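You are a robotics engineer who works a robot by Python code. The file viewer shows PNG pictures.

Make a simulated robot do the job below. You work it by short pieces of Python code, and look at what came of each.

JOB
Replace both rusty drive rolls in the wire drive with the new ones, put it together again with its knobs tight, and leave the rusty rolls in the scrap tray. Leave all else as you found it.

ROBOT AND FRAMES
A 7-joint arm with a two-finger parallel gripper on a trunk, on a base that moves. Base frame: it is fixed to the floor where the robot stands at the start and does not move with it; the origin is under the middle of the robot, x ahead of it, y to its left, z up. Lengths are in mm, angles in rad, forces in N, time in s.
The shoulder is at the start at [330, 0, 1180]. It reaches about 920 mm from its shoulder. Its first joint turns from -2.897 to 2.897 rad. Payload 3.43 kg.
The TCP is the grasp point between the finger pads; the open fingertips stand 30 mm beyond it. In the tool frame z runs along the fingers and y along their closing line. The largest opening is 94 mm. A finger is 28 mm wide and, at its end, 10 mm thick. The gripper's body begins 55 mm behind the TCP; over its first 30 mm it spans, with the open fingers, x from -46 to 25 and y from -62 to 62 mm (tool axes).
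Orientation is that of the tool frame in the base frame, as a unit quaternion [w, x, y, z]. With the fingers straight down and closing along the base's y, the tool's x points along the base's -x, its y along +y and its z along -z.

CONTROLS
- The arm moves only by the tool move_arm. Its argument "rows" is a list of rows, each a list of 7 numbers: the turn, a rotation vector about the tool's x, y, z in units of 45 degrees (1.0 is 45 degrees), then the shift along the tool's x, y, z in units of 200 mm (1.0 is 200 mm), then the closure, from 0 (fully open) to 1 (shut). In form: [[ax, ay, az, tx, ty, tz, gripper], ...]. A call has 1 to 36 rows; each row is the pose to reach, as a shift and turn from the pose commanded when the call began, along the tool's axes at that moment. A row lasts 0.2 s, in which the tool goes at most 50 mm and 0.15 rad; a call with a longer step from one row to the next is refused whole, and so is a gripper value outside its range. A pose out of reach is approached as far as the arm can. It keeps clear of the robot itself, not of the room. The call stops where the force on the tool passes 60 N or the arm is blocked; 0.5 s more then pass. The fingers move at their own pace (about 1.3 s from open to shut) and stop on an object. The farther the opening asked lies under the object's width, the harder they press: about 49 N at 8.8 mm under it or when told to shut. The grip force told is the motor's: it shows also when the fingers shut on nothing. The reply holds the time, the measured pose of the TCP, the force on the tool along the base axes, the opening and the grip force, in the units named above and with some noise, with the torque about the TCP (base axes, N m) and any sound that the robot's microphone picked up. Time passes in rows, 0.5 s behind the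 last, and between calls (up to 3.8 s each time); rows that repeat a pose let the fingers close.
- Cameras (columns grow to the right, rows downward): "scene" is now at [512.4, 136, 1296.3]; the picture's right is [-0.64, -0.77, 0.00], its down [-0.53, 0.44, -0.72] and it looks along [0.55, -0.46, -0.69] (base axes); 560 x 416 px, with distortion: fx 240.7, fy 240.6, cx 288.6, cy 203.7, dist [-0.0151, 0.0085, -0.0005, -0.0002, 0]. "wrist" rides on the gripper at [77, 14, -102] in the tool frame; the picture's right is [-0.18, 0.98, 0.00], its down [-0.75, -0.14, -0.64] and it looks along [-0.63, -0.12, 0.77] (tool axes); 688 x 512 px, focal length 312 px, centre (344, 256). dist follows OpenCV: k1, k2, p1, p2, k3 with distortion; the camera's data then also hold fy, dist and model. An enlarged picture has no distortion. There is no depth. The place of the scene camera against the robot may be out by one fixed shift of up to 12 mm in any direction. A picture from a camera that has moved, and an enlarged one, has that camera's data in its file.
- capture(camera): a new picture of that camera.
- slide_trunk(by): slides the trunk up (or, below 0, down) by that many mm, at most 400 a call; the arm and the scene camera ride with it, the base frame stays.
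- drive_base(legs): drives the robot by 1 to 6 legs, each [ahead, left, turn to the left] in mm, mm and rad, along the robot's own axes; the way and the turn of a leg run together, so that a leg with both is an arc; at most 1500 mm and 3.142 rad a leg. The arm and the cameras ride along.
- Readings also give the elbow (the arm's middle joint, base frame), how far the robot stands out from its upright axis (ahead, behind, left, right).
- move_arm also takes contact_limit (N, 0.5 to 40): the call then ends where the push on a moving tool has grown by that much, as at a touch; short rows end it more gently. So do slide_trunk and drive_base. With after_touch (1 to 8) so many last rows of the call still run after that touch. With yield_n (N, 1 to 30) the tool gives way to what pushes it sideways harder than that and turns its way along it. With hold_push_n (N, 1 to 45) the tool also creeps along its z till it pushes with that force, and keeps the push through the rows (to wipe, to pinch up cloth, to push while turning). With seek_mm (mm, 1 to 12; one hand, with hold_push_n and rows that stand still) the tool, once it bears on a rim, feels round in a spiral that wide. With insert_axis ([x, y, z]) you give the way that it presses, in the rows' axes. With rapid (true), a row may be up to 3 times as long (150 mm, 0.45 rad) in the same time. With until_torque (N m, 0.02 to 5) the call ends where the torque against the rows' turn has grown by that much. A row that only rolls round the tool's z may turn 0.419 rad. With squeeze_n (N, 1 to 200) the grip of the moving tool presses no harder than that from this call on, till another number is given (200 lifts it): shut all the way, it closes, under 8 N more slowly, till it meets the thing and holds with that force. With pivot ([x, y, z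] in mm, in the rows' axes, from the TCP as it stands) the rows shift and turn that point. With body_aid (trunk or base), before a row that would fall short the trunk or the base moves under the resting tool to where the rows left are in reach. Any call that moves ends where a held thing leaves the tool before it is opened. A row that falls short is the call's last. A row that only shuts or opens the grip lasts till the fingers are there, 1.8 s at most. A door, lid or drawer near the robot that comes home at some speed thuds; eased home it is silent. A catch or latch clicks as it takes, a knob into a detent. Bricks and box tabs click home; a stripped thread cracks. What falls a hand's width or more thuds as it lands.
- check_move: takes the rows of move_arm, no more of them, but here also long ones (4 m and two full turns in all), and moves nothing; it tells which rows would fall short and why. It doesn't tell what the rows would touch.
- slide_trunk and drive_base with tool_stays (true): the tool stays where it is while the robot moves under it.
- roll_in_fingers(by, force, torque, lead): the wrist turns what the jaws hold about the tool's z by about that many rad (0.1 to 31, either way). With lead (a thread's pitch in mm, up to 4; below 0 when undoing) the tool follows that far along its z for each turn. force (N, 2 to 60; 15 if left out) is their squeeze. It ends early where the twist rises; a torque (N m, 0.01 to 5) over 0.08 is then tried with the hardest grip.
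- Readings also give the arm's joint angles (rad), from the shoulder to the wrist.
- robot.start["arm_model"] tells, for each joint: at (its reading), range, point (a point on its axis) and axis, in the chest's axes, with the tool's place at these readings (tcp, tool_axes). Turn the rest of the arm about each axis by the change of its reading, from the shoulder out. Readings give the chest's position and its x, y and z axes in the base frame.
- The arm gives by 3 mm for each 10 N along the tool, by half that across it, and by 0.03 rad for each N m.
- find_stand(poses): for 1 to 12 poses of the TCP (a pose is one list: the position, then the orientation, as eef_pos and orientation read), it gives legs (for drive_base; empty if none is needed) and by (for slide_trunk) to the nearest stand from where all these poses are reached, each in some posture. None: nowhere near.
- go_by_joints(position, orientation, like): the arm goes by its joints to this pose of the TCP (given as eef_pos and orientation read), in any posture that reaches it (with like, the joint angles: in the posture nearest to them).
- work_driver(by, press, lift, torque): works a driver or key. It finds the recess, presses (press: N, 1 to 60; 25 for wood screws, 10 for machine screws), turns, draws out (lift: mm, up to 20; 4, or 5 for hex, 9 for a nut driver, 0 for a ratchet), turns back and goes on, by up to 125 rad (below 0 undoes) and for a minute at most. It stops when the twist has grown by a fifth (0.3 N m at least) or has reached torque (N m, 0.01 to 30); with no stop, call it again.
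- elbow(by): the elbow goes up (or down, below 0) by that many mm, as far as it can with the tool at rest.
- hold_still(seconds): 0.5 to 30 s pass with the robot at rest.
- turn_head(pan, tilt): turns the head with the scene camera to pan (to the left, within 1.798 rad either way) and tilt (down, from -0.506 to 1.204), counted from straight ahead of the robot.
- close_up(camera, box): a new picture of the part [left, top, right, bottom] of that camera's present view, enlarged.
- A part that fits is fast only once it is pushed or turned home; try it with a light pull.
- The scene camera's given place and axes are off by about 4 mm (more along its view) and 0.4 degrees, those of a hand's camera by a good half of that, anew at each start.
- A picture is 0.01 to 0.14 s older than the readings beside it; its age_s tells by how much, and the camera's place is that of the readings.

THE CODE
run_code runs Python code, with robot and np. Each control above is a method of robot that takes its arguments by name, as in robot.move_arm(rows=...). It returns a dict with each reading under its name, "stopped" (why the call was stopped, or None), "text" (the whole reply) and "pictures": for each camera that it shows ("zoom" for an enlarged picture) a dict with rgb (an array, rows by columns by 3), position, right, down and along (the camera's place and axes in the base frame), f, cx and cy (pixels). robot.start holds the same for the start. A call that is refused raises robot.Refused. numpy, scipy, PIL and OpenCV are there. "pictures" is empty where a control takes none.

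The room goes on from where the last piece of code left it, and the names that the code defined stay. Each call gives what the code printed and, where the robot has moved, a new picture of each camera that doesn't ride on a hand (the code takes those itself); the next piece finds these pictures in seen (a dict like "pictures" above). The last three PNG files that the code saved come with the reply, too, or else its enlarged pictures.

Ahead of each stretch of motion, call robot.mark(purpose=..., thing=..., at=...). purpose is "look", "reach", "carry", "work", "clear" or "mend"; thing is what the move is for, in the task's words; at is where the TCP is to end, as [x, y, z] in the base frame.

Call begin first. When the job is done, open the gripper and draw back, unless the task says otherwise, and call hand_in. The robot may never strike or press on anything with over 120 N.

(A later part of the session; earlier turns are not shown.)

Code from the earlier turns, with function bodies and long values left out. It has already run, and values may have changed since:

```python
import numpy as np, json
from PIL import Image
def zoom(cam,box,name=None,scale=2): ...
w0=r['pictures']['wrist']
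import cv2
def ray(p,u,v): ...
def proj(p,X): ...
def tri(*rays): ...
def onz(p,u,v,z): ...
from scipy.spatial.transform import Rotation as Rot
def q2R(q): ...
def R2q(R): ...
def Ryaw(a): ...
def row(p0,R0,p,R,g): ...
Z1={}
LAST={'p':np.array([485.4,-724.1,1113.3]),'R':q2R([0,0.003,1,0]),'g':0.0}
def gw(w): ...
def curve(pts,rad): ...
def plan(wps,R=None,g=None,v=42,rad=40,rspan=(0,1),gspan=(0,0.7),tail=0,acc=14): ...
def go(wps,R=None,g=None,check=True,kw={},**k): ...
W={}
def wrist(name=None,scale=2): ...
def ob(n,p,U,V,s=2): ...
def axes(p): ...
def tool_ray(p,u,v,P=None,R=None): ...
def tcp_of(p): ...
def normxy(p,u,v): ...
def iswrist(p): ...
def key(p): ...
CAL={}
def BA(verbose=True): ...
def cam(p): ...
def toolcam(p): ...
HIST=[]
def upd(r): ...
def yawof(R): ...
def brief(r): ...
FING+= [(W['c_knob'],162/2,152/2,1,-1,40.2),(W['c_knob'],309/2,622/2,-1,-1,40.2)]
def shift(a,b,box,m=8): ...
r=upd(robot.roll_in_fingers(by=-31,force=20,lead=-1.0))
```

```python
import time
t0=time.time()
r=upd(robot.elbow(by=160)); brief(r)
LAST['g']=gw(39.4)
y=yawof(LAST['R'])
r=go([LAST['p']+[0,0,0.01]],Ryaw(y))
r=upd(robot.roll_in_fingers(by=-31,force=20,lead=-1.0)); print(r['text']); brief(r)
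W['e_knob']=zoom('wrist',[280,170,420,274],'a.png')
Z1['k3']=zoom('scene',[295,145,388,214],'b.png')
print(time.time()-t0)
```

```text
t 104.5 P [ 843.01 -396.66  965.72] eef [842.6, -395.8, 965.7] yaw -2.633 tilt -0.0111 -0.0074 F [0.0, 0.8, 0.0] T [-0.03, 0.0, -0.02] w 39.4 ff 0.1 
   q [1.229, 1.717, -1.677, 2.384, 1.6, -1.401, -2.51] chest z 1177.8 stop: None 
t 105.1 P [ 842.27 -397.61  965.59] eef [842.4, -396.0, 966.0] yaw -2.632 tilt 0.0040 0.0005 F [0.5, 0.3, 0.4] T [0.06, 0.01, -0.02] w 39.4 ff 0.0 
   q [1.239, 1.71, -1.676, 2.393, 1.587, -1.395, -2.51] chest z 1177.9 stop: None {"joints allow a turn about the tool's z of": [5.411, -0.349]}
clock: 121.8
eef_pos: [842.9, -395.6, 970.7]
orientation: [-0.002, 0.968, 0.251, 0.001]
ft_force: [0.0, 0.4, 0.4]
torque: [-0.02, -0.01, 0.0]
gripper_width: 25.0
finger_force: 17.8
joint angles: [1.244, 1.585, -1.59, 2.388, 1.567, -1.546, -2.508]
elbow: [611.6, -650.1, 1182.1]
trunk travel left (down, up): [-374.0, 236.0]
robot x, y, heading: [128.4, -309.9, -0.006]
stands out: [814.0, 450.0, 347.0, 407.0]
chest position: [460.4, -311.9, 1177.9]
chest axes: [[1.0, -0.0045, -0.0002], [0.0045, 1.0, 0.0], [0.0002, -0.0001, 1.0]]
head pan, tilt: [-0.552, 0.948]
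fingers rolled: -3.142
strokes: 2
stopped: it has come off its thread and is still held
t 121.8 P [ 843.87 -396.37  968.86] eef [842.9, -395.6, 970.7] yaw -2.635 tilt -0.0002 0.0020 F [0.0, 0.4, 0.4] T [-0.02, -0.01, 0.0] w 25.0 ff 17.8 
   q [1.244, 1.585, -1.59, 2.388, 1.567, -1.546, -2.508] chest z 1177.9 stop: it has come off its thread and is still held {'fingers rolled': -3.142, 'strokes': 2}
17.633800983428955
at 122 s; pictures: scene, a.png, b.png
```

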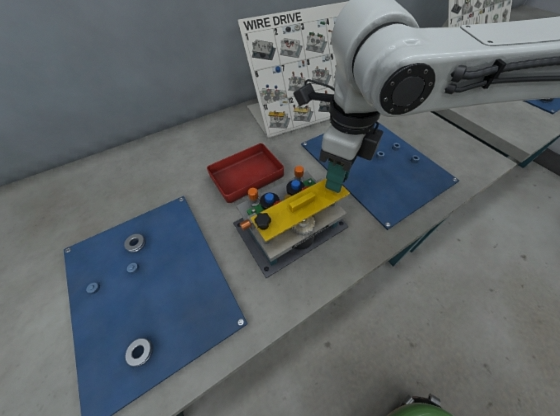

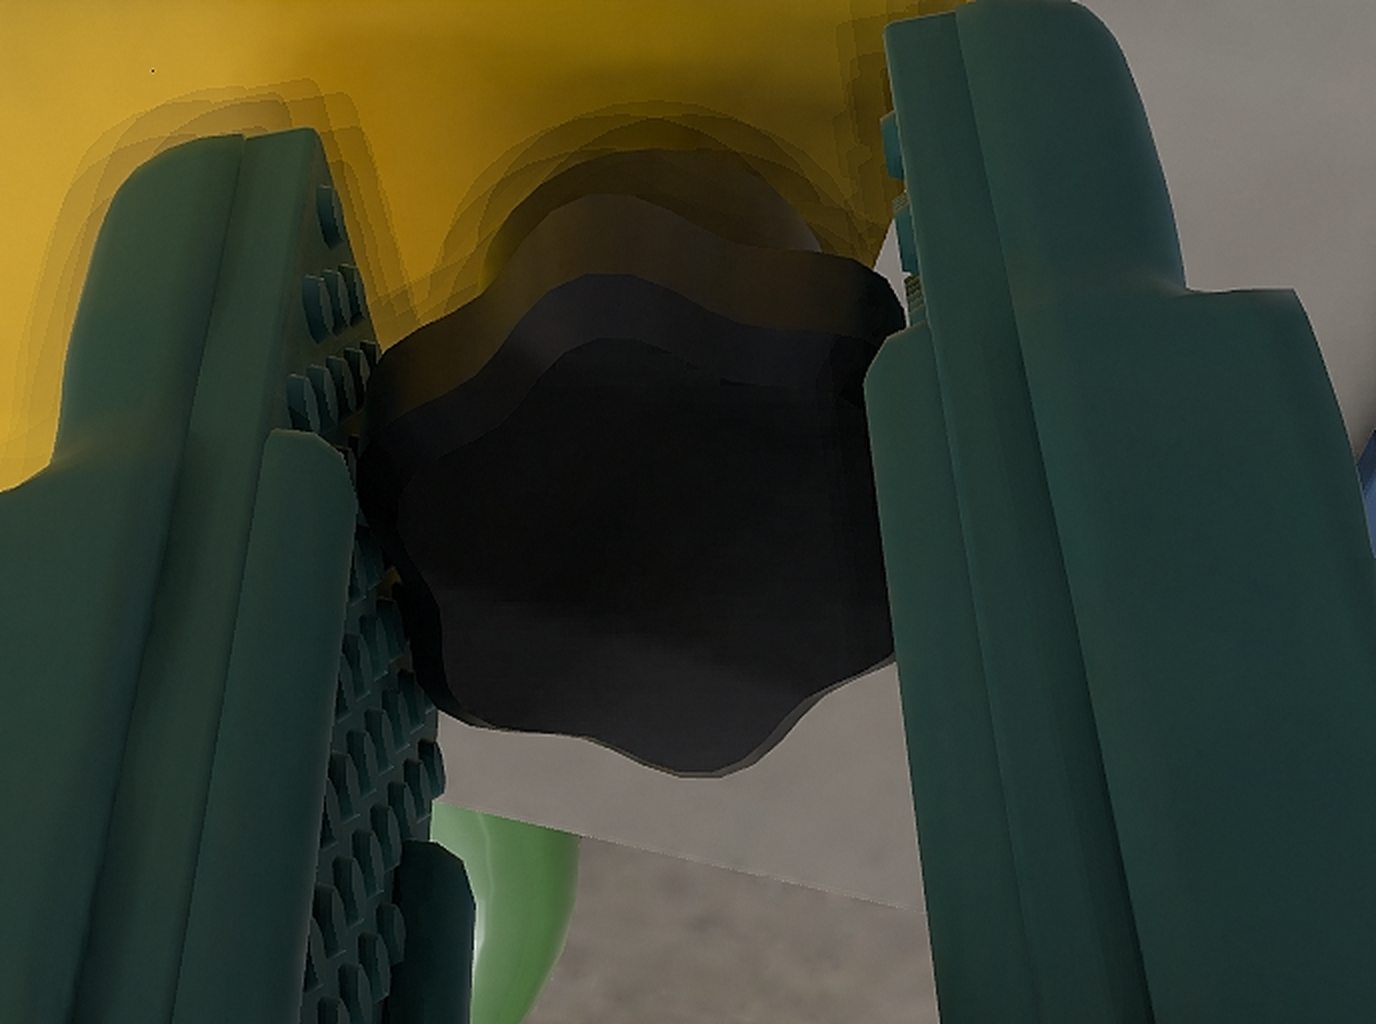

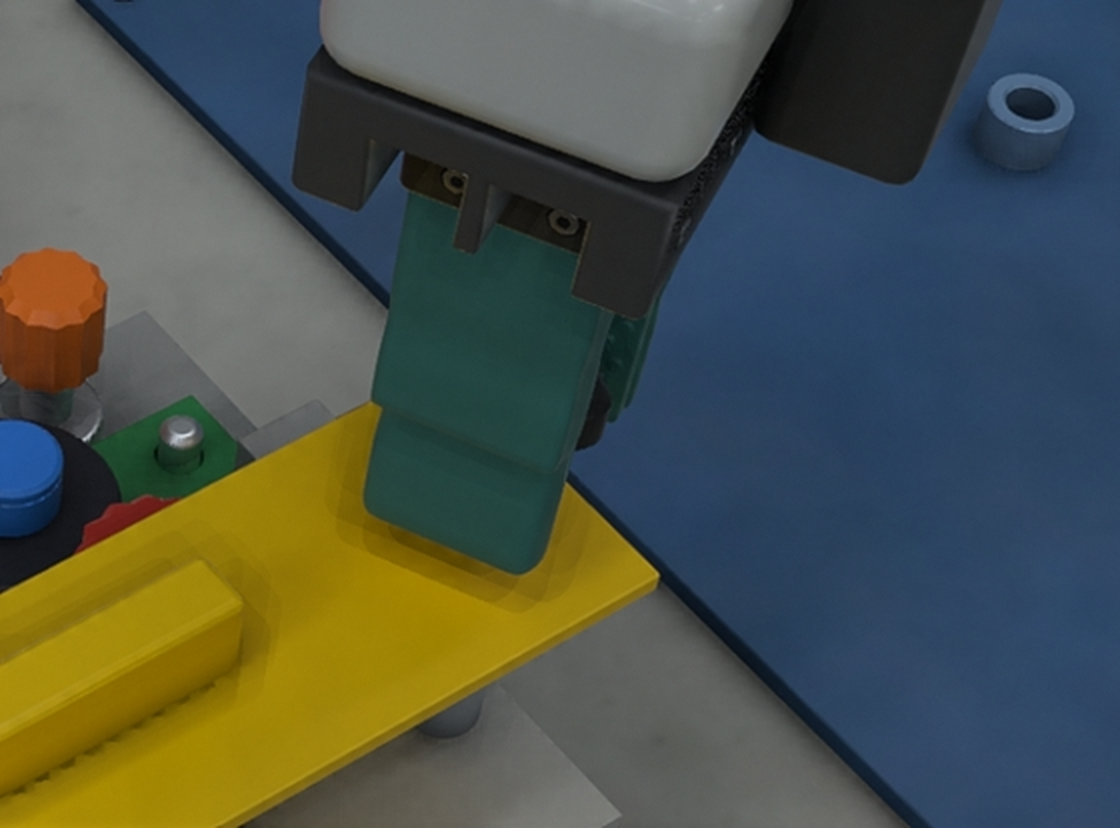

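```python
def upd(r):
    w=robot.capture(camera='wrist')['pictures']['wrist']
    P,R=tcp_of(w); e=np.array(r['eef_pos'],float); Rq=q2R(r['orientation'])
    Rm=R*Rot.from_rotvec((R.inv()*Rq).as_rotvec()*0.4)
    p=0.75*e+0.25*(P-[0.3,-0.6,-0.2])
    y=yawof(Rm); y+=2*np.pi*np.round((1.0-r['joint angles'][6]-y)/(2*np.pi))
    LAST.update(p=p,R=Rm,r=r,w=w,yaw=y); HIST.append((r['clock'],P,e)); POSE[key(w)]=(p,Rm)
    return r
POSE={}
def brief(r):
    R=LAST['R']; zt=R.apply([0,0,1])
    extra={k:v for k,v in r.items() if k not in ('stopped','text','clock','eef_pos','orientation','ft_force','torque','gripper_width','finger_force','joint angles','elbow','trunk travel left (down, up)','robot x, y, heading','stands out','chest position','chest axes','head pan, tilt','pictures')}
    print('t',r['clock'],'p',LAST['p'],'eef',r['eef_pos'],'yaw %.3f tilt %.4f %.4f'%(LAST['yaw'],zt[0],zt[1]),'F',r['ft_force'],'T',r['torque'],'w',r['gripper_width'],'ff',r['finger_force'],'\n   q',r['joint angles'],'elbow z',r['elbow'][2],'chest z',r['chest position'][2],'stop:',r['stopped'],extra if extra else '')
def plan(wps,yaw=None,g=None,v=42,rad=40,rspan=(0,1),gspan=(0,0.7),tail=0,acc=14,level=True):
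    p0,R0,g0,y0=LAST['p'],LAST['R'],LAST['g'],LAST['yaw']
    yaw=y0 if yaw is None else yaw; g=g0 if g is None else g
    C,s=curve([p0]+list(wps),rad); L=s[-1]
    tl=(Ryaw(y0)*R0.inv()).as_rotvec()*(1 if level else 0); ang=abs(yaw-y0)+np.linalg.norm(tl)
    for n in range(1,80):
        k=np.arange(n)+0.5; w=np.minimum(1,np.minimum(k+0.3,n-k+0.3)*acc/v); u=np.cumsum(w)/w.sum()
        fr=np.clip((u-rspan[0])/(rspan[1]-rspan[0]),0,1)
        if np.max(np.diff(np.r_[0,u]))*L<=min(v,acc*n/1.5+1e-9 if n<4 else v) and np.max(np.diff(np.r_[0,fr]))*ang<=0.145: break
    rows=[]; prev=np.zeros(3)
    for ui,f in zip(u,fr):
        p=np.array([np.interp(ui*L,s,C[:,j]) for j in range(3)])
        gi=g0+(g-g0)*np.clip((ui-gspan[0])/(gspan[1]-gspan[0]),0,1)
        rw=row(p0,R0,p,Rot.from_euler('z',(yaw-y0)*f)*Rot.from_rotvec(tl*f)*R0,gi)
        rv=np.array(rw[:3])
        if np.linalg.norm(rv-prev)>2: rv=rv-8*rv/np.linalg.norm(rv); rw[:3]=map(float,rv)
        prev=rv; rows.append(rw)
    rows+= [rows[-1]]*tail
    return rows,g
def go(wps,yaw=None,g=None,check=True,kw={},**k):
    rows,g=plan(wps,yaw,g,**k)
    if len(rows)>36: raise Exception('too many rows %d'%len(rows))
    if check:
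        t=robot.check_move(rows=rows)['text']
        if 'every row' not in t: raise Exception('NOT MOVED '+t)
    r=upd(robot.move_arm(rows=rows,**kw)); LAST['g']=g; brief(r); return r
def touch(dz,limit=4,step=2.0,**kw):
    n=int(np.ceil(dz/step)); rows=[row(LAST['p'],LAST['R'],LAST['p']-[0,0,dz*(i+1)/n],LAST['R'],LAST['g']) for i in range(n)]
    r=upd(robot.move_arm(rows=rows,contact_limit=limit,**kw)); brief(r); return r
upd(LAST['r']); LAST['g']=1.0
W['e_held']=W['e_knob']; print(LAST['p'],LAST['yaw'])
robot.mark(purpose='carry',thing='right black knob',at=[790,-540,839])
p=LAST['p']
r=go([p+[0,0,38],(795,-535,1000),(790,-540,850)],yaw=1.6,rspan=(0.08,0.92),rad=50,kw=dict(squeeze_n=20))
W['f']=wrist('a.png')
Z1['k4']=zoom('scene',[300,150,420,239],'b.png')
```

```text
[ 843.07 -395.64  970.29] 3.6487709452341273
t 126.1 p [ 791.15 -539.49  851.36] eef [791.5, -539.8, 851.6] yaw 1.600 tilt -0.0014 -0.0010 F [0.0, 0.0, 0.7] T [-0.04, -0.02, 0.05] w 25.0 ff 17.3 
   q [1.613, 1.396, -1.873, 2.283, 1.241, -1.464, -0.888] elbow z 1106.9 chest z 1179.7 stop: None {"joints allow a turn about the tool's z of": [4.014, -2.269]}
at 126 s; pictures: scene, a.png, b.png
```

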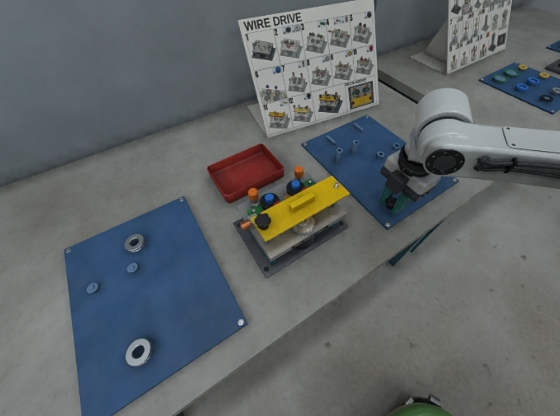

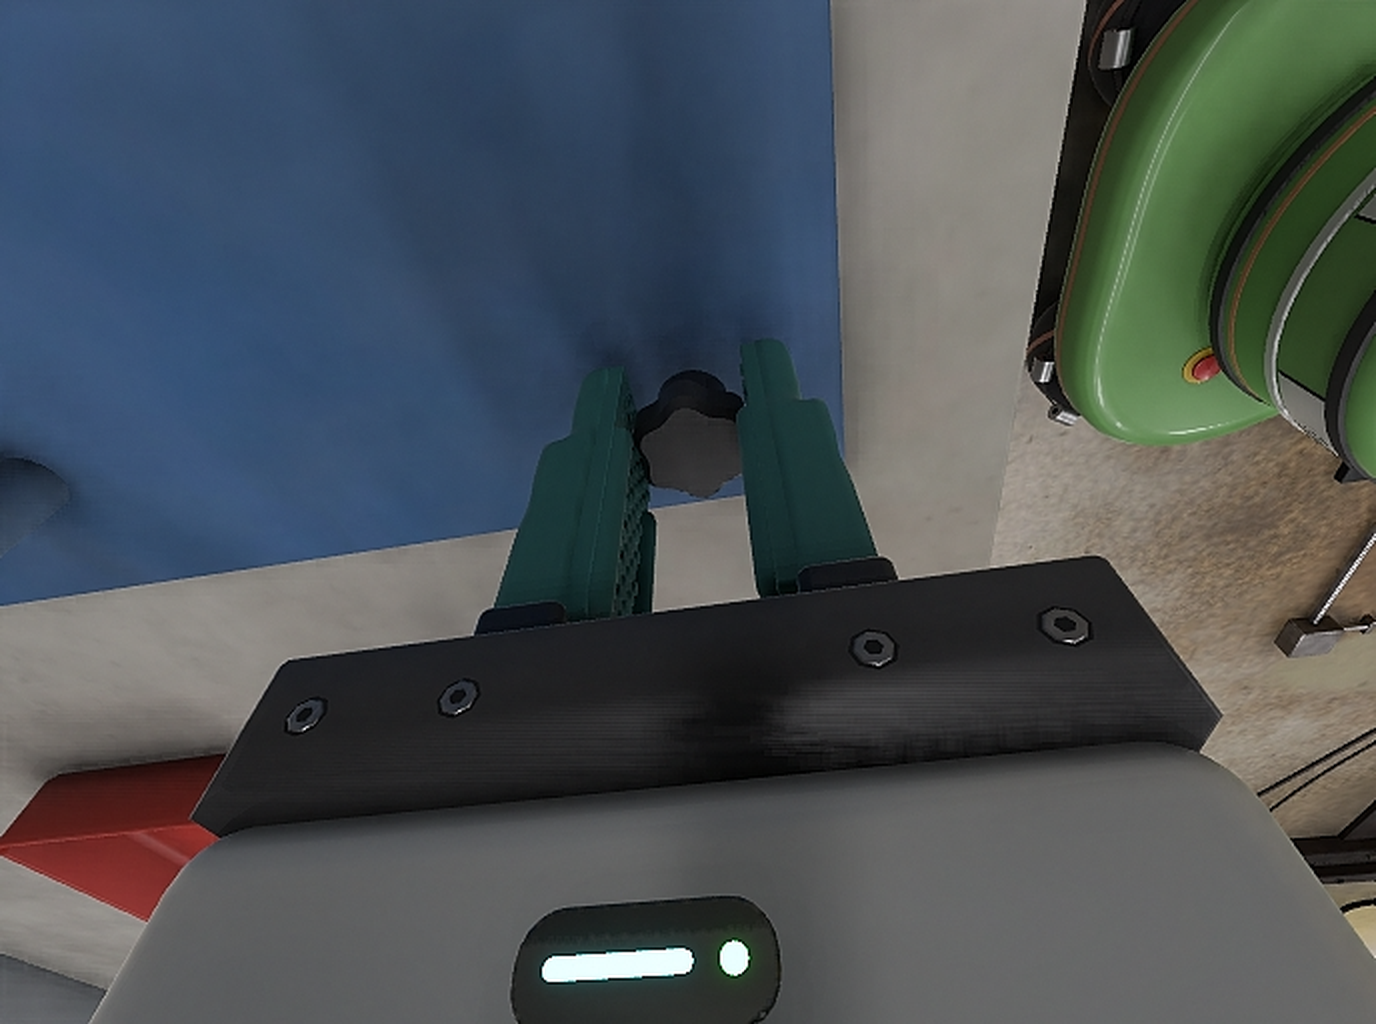

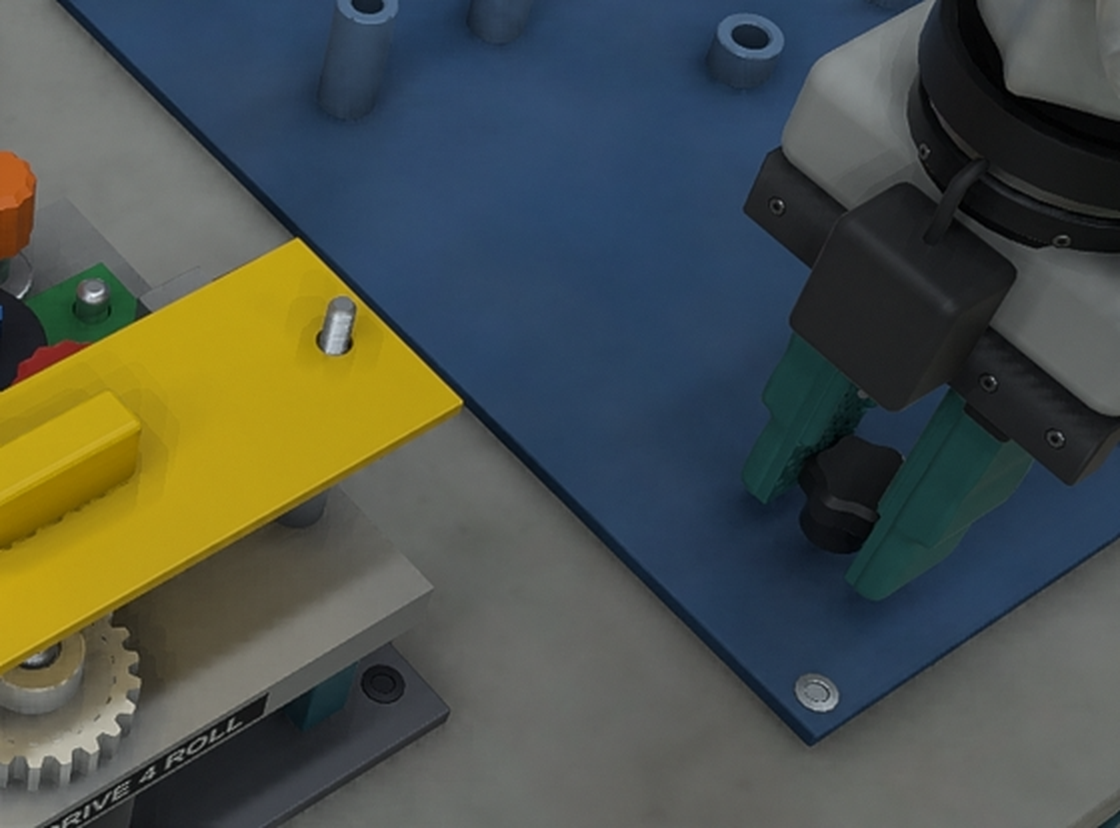

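```python
r=touch(18,limit=3,step=2.0)
W['g']=zoom('wrist',[280,170,420,274],'a.png')
```

```text
t 128.2 p [ 789.2  -539.53  838.46] eef [789.1, -539.5, 838.7] yaw 1.600 tilt -0.0019 -0.0007 F [-0.5, 0.4, 1.5] T [0.03, 0.0, 0.01] w 25.0 ff 17.1 
   q [1.613, 1.379, -1.899, 2.269, 1.211, -1.454, -0.895] elbow z 1097.0 chest z 1179.7 stop: stopped in row 8: the force on the tool changed by as much as was asked; the commanded pose now lies on the row's line, as far along as the tool got {"joints allow a turn about the tool's z of": [4.189, -2.269], 'stopped in row 8': "the force on the tool changed by as much as was asked; the commanded pose now lies on the row's line, as far along as the tool got"}
at 128 s; pictures: scene, a.png
```

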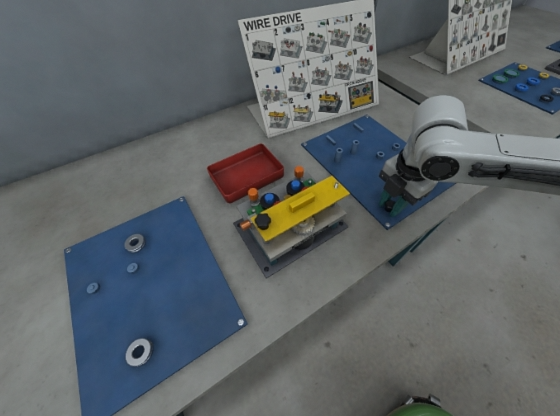

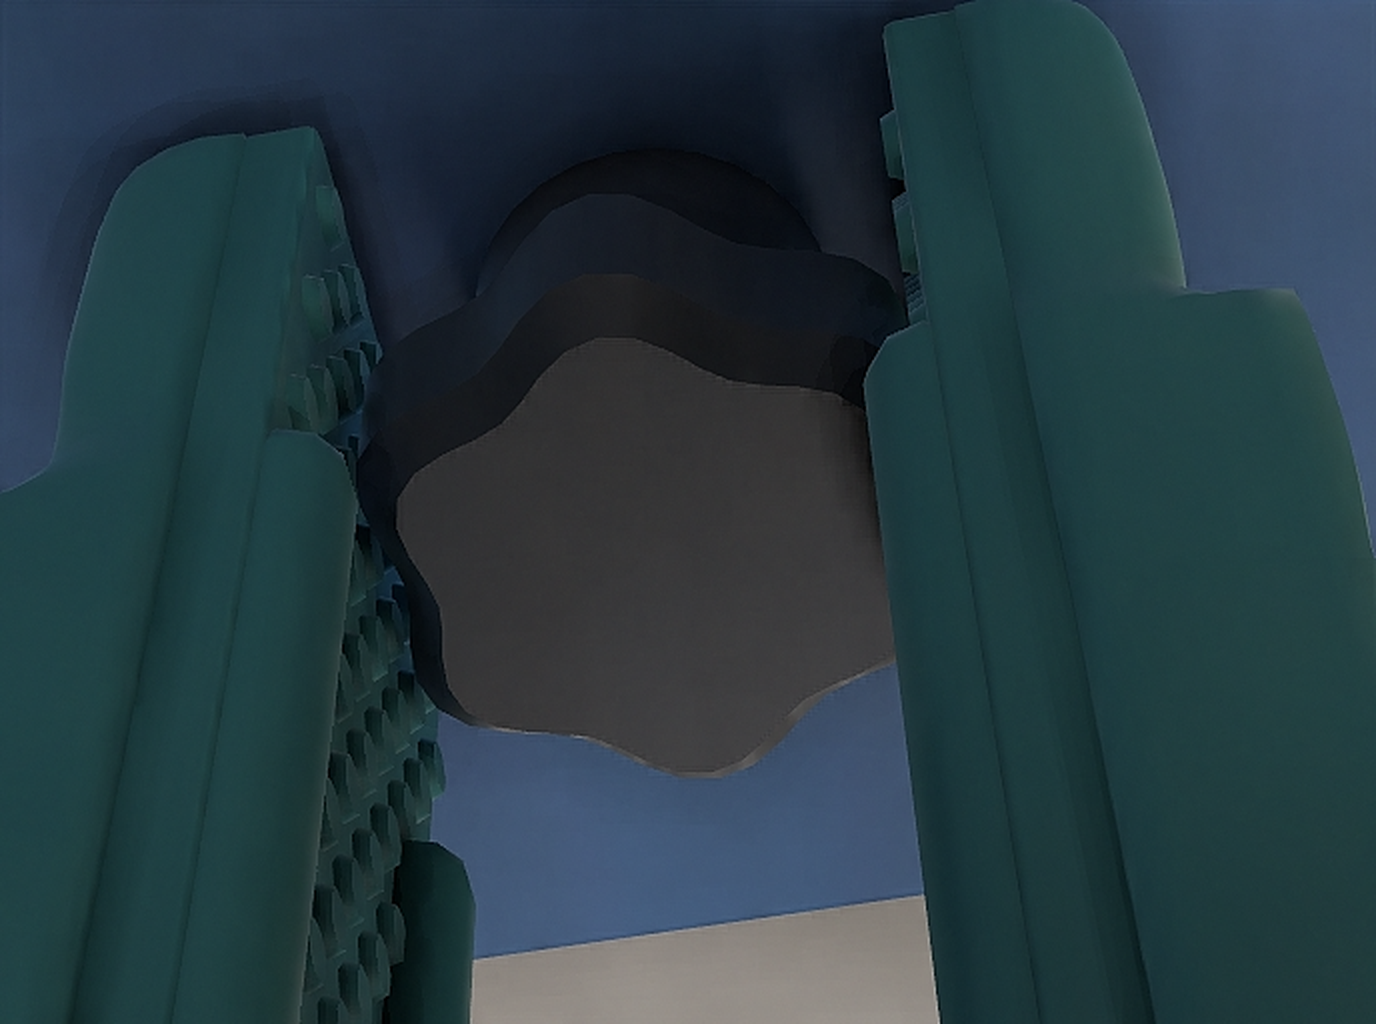

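```python
PARK={'blackR':dict(p=np.array([790.0,-539.5,838.5]),yaw=1.6,pic=W['g'])}
def rectify(p,c,z,half=25,res=16,name=None,grid=5):
    # top-down view of plane z around c; base x up, base y to the left
    n=int(2*half*res); t=(np.arange(n)+0.5)/res-half
    X=np.stack([c[0]-t[:,None]+0*t[None],c[1]-t[None]+0*t[:,None],np.full((n,n),z)],-1)
    cc=(X-p['position'])@np.linalg.inv(axes(p)).T
    u=p['cx']+p['f']*cc[...,0]/cc[...,2]-0.5; v=p['cy']+p.get('fy',p['f'])*cc[...,1]/cc[...,2]-0.5
    im=cv2.remap(p['rgb'],u.astype(np.float32),v.astype(np.float32),cv2.INTER_CUBIC)
    return im
def enh(im,gain=0.6): return (255*(im/255.)**gain).astype(np.uint8)
def cross(im,rads=(),res=16):
    im=np.ascontiguousarray(im); n=im.shape[0]; c=n//2
    cv2.line(im,(c-10,c),(c+10,c),(0,255,0),1); cv2.line(im,(c,c-10),(c,c+10),(0,255,0),1)
    for r_ in rads: cv2.circle(im,(c*16-8,c*16-8),int(round(r_*res*16)),(0,255,0),1,cv2.LINE_AA,4)
    return im
z=zoom('scene',[220,185,313,254])
k=CAL['X']['knobL']
a=cross(enh(rectify(cam(z),k,k[2],20)),[12.1]); b=cross(enh(rectify(cam(W['d3']),k,k[2],20)),[12.1])
Image.fromarray(np.hstack([a,b])).save('a.png')
```

```text
at 128 s; pictures: a.png
```

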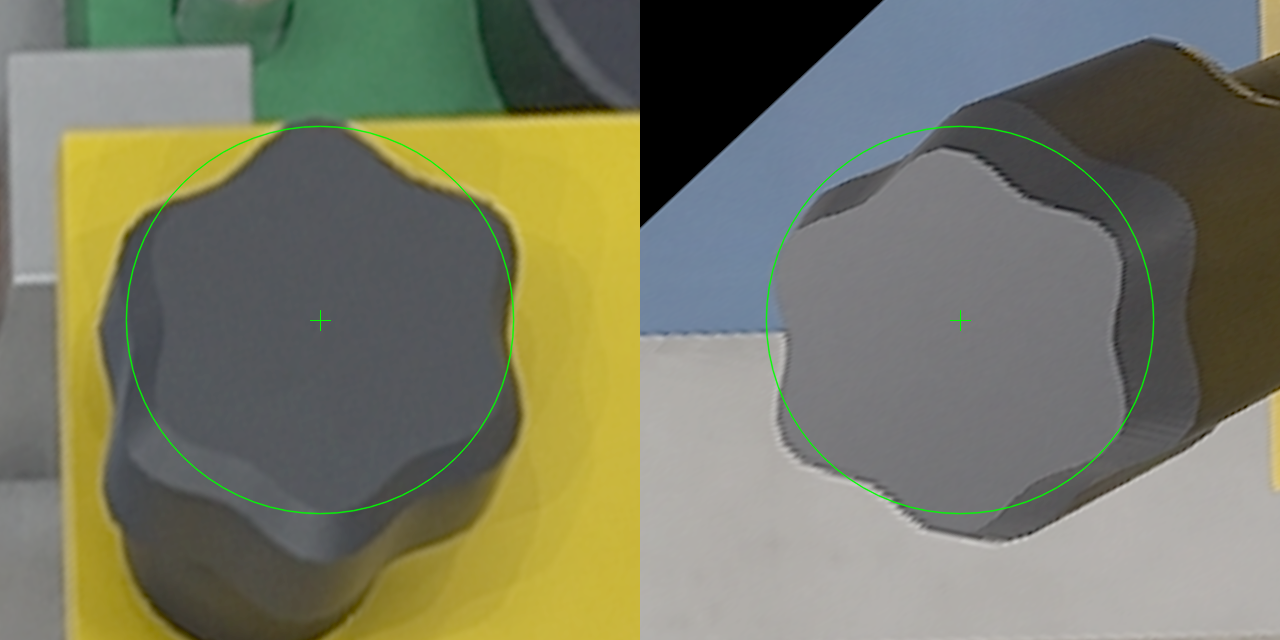

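```python
def release_rows(w,n=1):
    return [[0,0,0,0,0,0,gw(w)]]*n
def go2(pre,wps,yaw=None,g=None,kw={},post=[],**k):
    # rows 'pre' (grip only) first, then the path
    if pre: LAST['g']=pre[-1][6]
    rows,g=plan(wps,yaw,g,**k)
    rows=pre+rows+[rows[-1][:6]+[x] for x in post]
    if len(rows)>36: raise Exception('too many rows %d'%len(rows))
    t=robot.check_move(rows=rows)['text']
    if 'every row' not in t: raise Exception('NOT MOVED '+t)
    r=upd(robot.move_arm(rows=rows,**kw)); LAST['g']=rows[-1][6]; brief(r); return r
robot.mark(purpose='reach',thing='left black knob',at=[838.7,-235.7,962])
p=LAST['p']
r=go2(release_rows(40),[p+[0,0,175],(838.7,-235.7,1020),(838.7,-235.7,990)],yaw=0.027,rspan=(0.1,0.9),rad=70)
W['h']=wrist('a.png')
W['h_knob']=zoom('wrist',[280,135,420,239])
k=CAL['X']['knobL']
def camf(p):
    # wrist picture with the fused tool pose and the calibrated mount
    if not iswrist(p) or key(p) not in POSE: return cam(p)
    P,R=POSE[key(p)]; t=toolcam(p); q=dict(p); q['position']=P+R.apply(t['position'])
    for a in('right','down','along'): q[a]=R.apply(t[a])
    return q
Image.fromarray(cross(enh(rectify(camf(W['h_knob']),k,k[2],20)),[12.1])).save('b.png')
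```

```text
t 132.4 p [ 838.86 -235.04  991.73] eef [838.8, -235.0, 991.5] yaw 0.023 tilt 0.0013 -0.0050 F [0.3, 0.7, -0.2] T [-0.01, 0.0, -0.02] w 40.2 ff 0.2 
   q [0.838, 1.698, -1.569, 2.407, 1.656, -1.482, 1.536] elbow z 1224.9 chest z 1176.5 stop: None {"joints allow a turn about the tool's z of": [1.396, -4.538]}
at 132 s; pictures: scene, a.png, b.png
```

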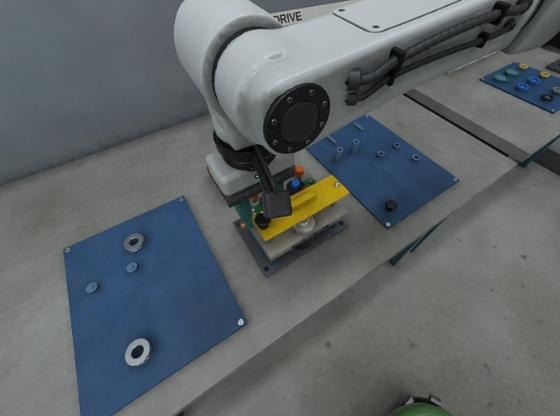

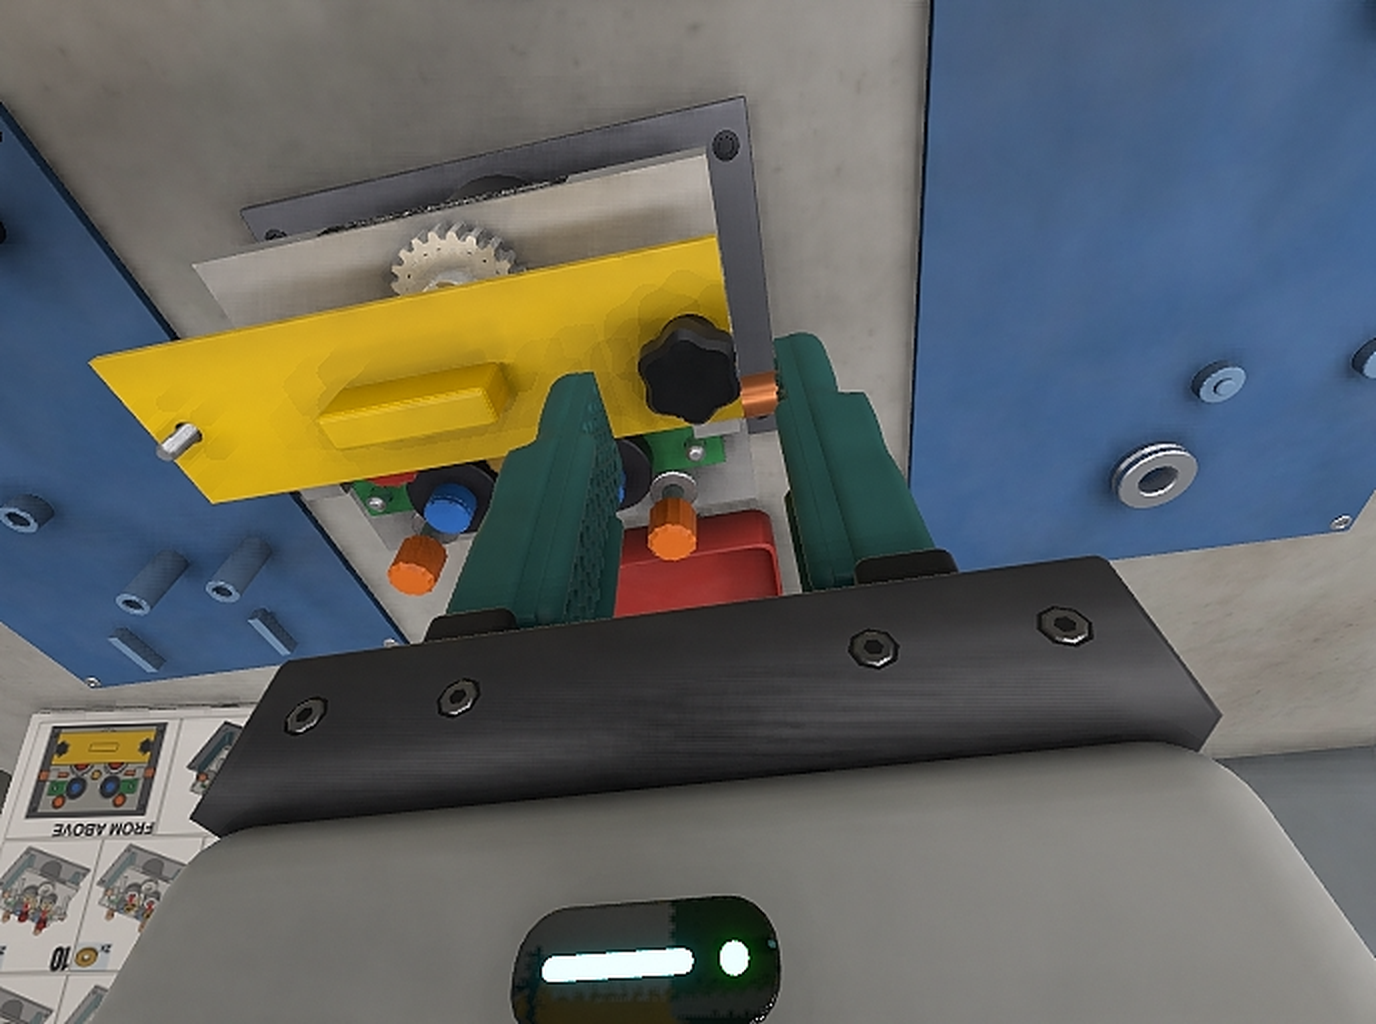

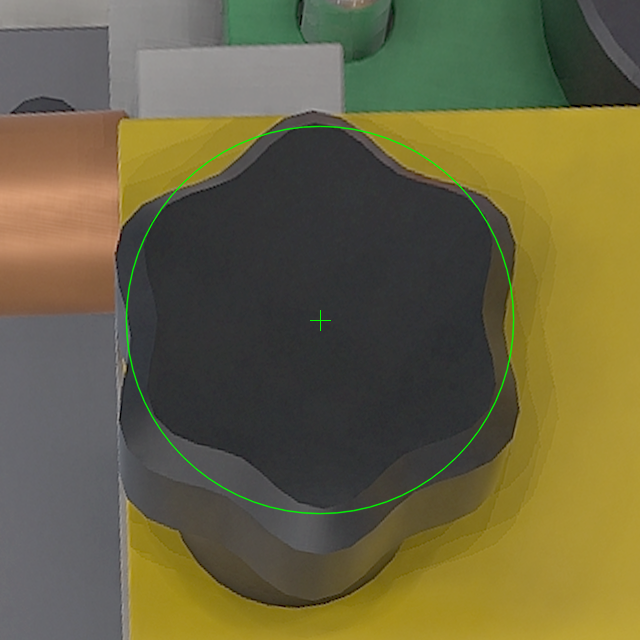

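```python
W['h_mat']=zoom('wrist',[540,155,688,265]); W['h_guard']=zoom('wrist',[30,110,290,304])
r=go([(839.0,-235.7,975),(839.0,-235.7,962)],yaw=0.027,v=15,rad=5)
robot.mark(purpose='work',thing='left black knob (unscrew)',at=[839,-235.7,970])
r=upd(robot.roll_in_fingers(by=-31,force=20,torque=1.5,lead=-1.0)); brief(r)
W['i_knob']=zoom('wrist',[280,170,420,274],'a.png')
```

```text
t 133.2 p [ 838.47 -236.85  960.18] eef [838.1, -237.2, 960.3] yaw 0.034 tilt -0.0001 0.0075 F [0.0, -0.9, -0.7] T [0.0, -0.04, -0.02] w 40.2 ff 0.0 
   q [0.843, 1.642, -1.649, 2.405, 1.56, -1.457, 1.524] elbow z 1199.7 chest z 1176.5 stop: None {"joints allow a turn about the tool's z of": [1.396, -4.538]}
t 195.5 p [ 837.78 -235.84  963.65] eef [837.9, -235.5, 963.9] yaw 4.207 tilt -0.0110 0.0032 F [-0.8, 0.1, -0.3] T [0.02, -0.06, -0.03] w 40.2 ff 0.0 
   q [0.827, 1.328, -1.463, 2.402, 1.492, -1.819, -2.66] elbow z 1089.2 chest z 1176.0 stop: None {'mean force': [-0.32, 0.18, 0.31], 'fingers rolled': -16.755, 'strokes': 6}
at 196 s; pictures: scene, a.png
```

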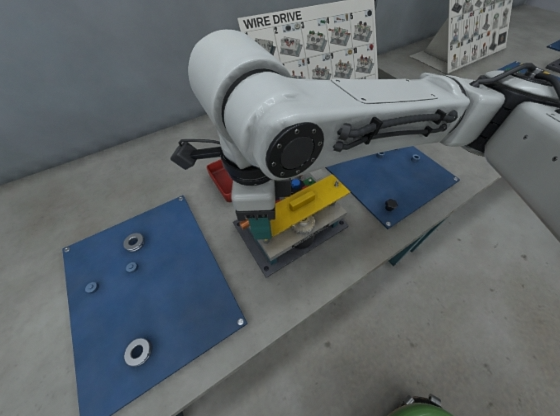

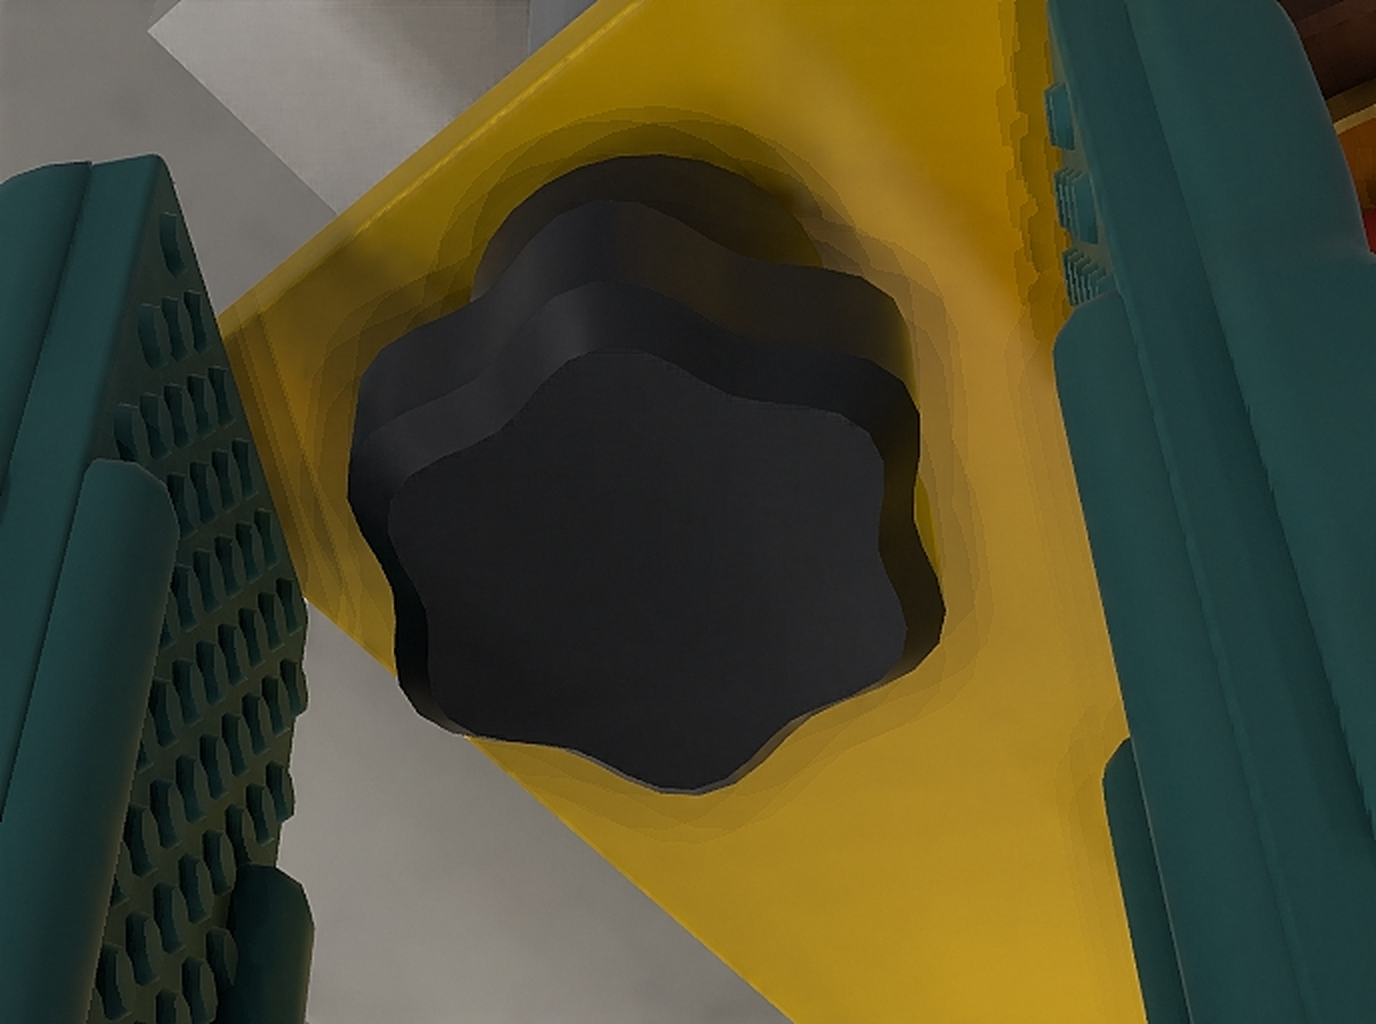

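```python
r=upd(robot.elbow(by=140)); brief(r)
r=upd(robot.roll_in_fingers(by=-31,force=20,lead=-1.0)); brief(r)
W['j_knob']=zoom('wrist',[280,170,420,274],'a.png')
```

```text
t 196.9 p [ 837.68 -235.92  963.63] eef [837.8, -235.6, 963.9] yaw 4.207 tilt -0.0112 0.0031 F [-0.6, -0.2, -0.4] T [0.01, 0.01, 0.04] w 40.2 ff 0.1 
   q [0.831, 1.723, -1.662, 2.402, 1.618, -1.395, -2.653] elbow z 1225.7 chest z 1170.4 stop: None 
t 238.9 p [ 838.89 -235.93  970.23] eef [839.2, -235.7, 970.1] yaw 4.207 tilt -0.0133 0.0006 F [0.6, 0.3, 0.2] T [0.01, 0.01, -0.01] w 25.4 ff 16.8 
   q [0.833, 1.464, -1.497, 2.398, 1.566, -1.698, -2.649] elbow z 1134.9 chest z 1170.9 stop: it has come off its thread and is still held {'fingers rolled': -9.425, 'strokes': 4}
at 239 s; pictures: scene, a.png
```

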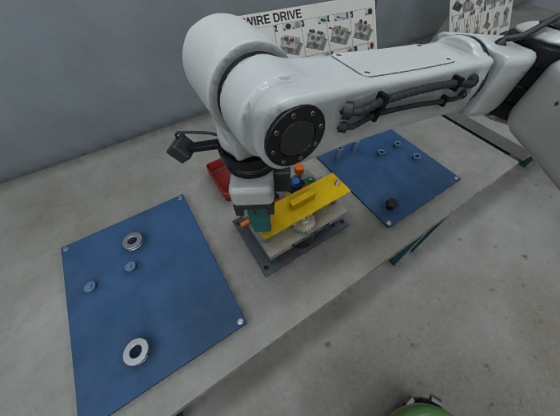

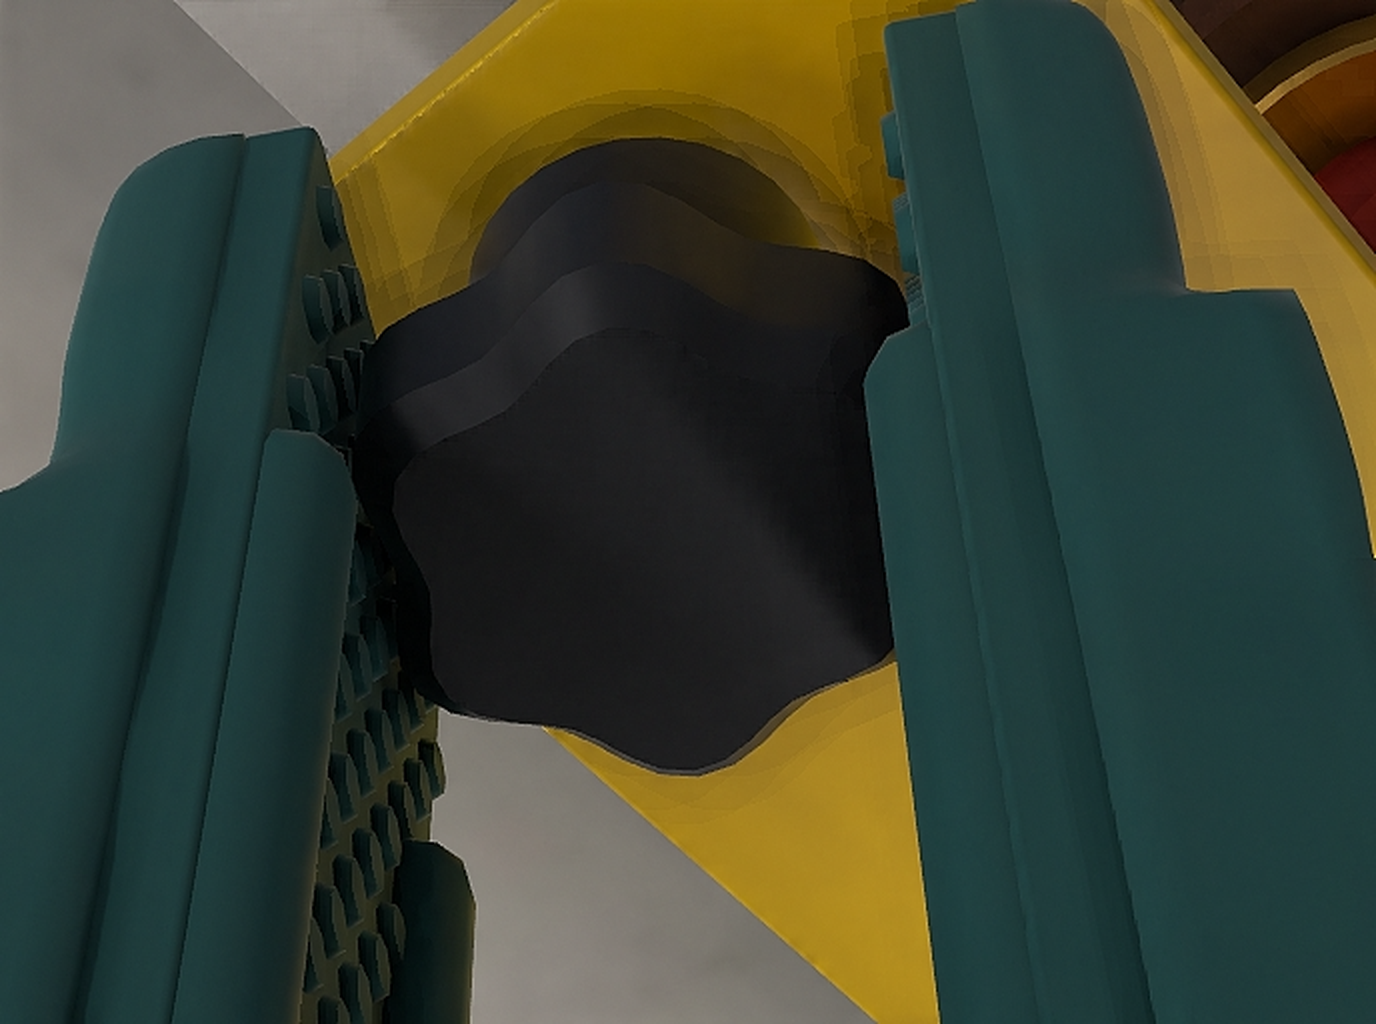

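```python
def endpose(p0,R0,rw):
    return p0+R0.apply(np.array(rw[3:6])*200), R0*Rot.from_rotvec(np.array(rw[:3])*np.pi/4)
def run(rows,blend=0.25,check=True,**kw):
    if len(rows)>36: raise Exception('too many rows %d'%len(rows))
    if check:
        t=robot.check_move(rows=rows)['text']
        if 'every row' not in t: raise Exception('NOT MOVED '+t)
    p0,R0=LAST['p'],LAST['R']
    r=upd(robot.move_arm(rows=rows,**kw)); LAST['m']=LAST['p'].copy(); LAST['mR']=LAST['R']
    if r['stopped'] is None: LAST['g']=rows[-1][6]
    brief(r)
    if r['stopped'] is None and not any(k in kw for k in('hold_push_n','yield_n')):
        pe,Re=endpose(p0,R0,rows[-1]); print('   err',LAST['m']-pe,(LAST['mR']*Re.inv()).as_rotvec()*1000)
        LAST['p']=pe+blend*(LAST['m']-pe); LAST['R']=Rot.from_rotvec(blend*(LAST['mR']*Re.inv()).as_rotvec())*Re
        y=yawof(LAST['R']); LAST['yaw']=y+2*np.pi*np.round((LAST['yaw']-y)/(2*np.pi))
    return r
def go(wps,yaw=None,g=None,pre=[],post=[],kw={},blend=0.25,**k):
    g0=LAST['g']
    if pre: LAST['g']=pre[-1][6]
    rows,g=plan(wps,yaw,g,**k); LAST['g']=g0
    rows=pre+rows+[rows[-1][:6]+[x] for x in post]
    return run(rows,blend=blend,**kw)
def touch(dz,limit=3,step=2.0,**kw):
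    n=int(np.ceil(dz/step)); rows=[row(LAST['p'],LAST['R'],LAST['p']-[0,0,dz*(i+1)/n],LAST['R'],LAST['g']) for i in range(n)]
    return run(rows,check=False,contact_limit=limit,**kw)
_b=brief
def brief(r):
    R=LAST['R']; zt=R.apply([0,0,1])
    extra={k:v for k,v in r.items() if k not in ('stopped','text','clock','eef_pos','orientation','ft_force','torque','gripper_width','finger_force','joint angles','elbow','trunk travel left (down, up)','robot x, y, heading','stands out','chest position','chest axes','head pan, tilt','pictures') and not k.startswith('stopped') and not k.startswith('joints allow')}
    print('t',r['clock'],'p',LAST['p'],'yaw %.3f tilt %.4f %.4f'%(LAST['yaw'],zt[0],zt[1]),'F',r['ft_force'],'T',r['torque'],'w',r['gripper_width'],'ff',r['finger_force'],'\n   q',r['joint angles'],'elbow z',r['elbow'][2],'stop:',(r['stopped'] or '')[:150],extra if extra else '')
LAST['g']=1.0
robot.mark(purpose='carry',thing='left black knob',at=[800,-80,838])
p=LAST['p']
r=go([p+[0,0,40],(800,-80,1000),(800,-80,849)],yaw=2.645,rspan=(0.08,0.95),rad=45,kw=dict(squeeze_n=20))
r=touch(16)
W['k']=zoom('wrist',[280,170,420,274],'a.png'); W['k_full']=wrist('b.png')
```

```text
t 242.3 p [799.74 -79.56 848.64] yaw 2.649 tilt -0.0003 0.0004 F [0.1, 0.1, -0.2] T [-0.03, -0.05, 0.0] w 25.4 ff 16.9 
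   q [0.412, 1.332, -1.805, 2.257, 1.241, -1.546, -0.777] elbow z 1074.5 stop:  
   err [-0.26  0.44 -0.36] [0.36 0.33 3.73]
t 244.4 p [799.72 -79.25 838.19] yaw 2.651 tilt -0.0011 -0.0003 F [-0.5, -0.9, 1.5] T [0.01, 0.0, -0.02] w 25.4 ff 17.3 
   q [0.414, 1.316, -1.827, 2.246, 1.213, -1.536, -0.782] elbow z 1066.5 stop: stopped in row 8: the force on the tool changed by as much as was asked; the commanded pose now lies on the row's line, as far along as the tool got
at 244 s; pictures: scene, a.png, b.png
```

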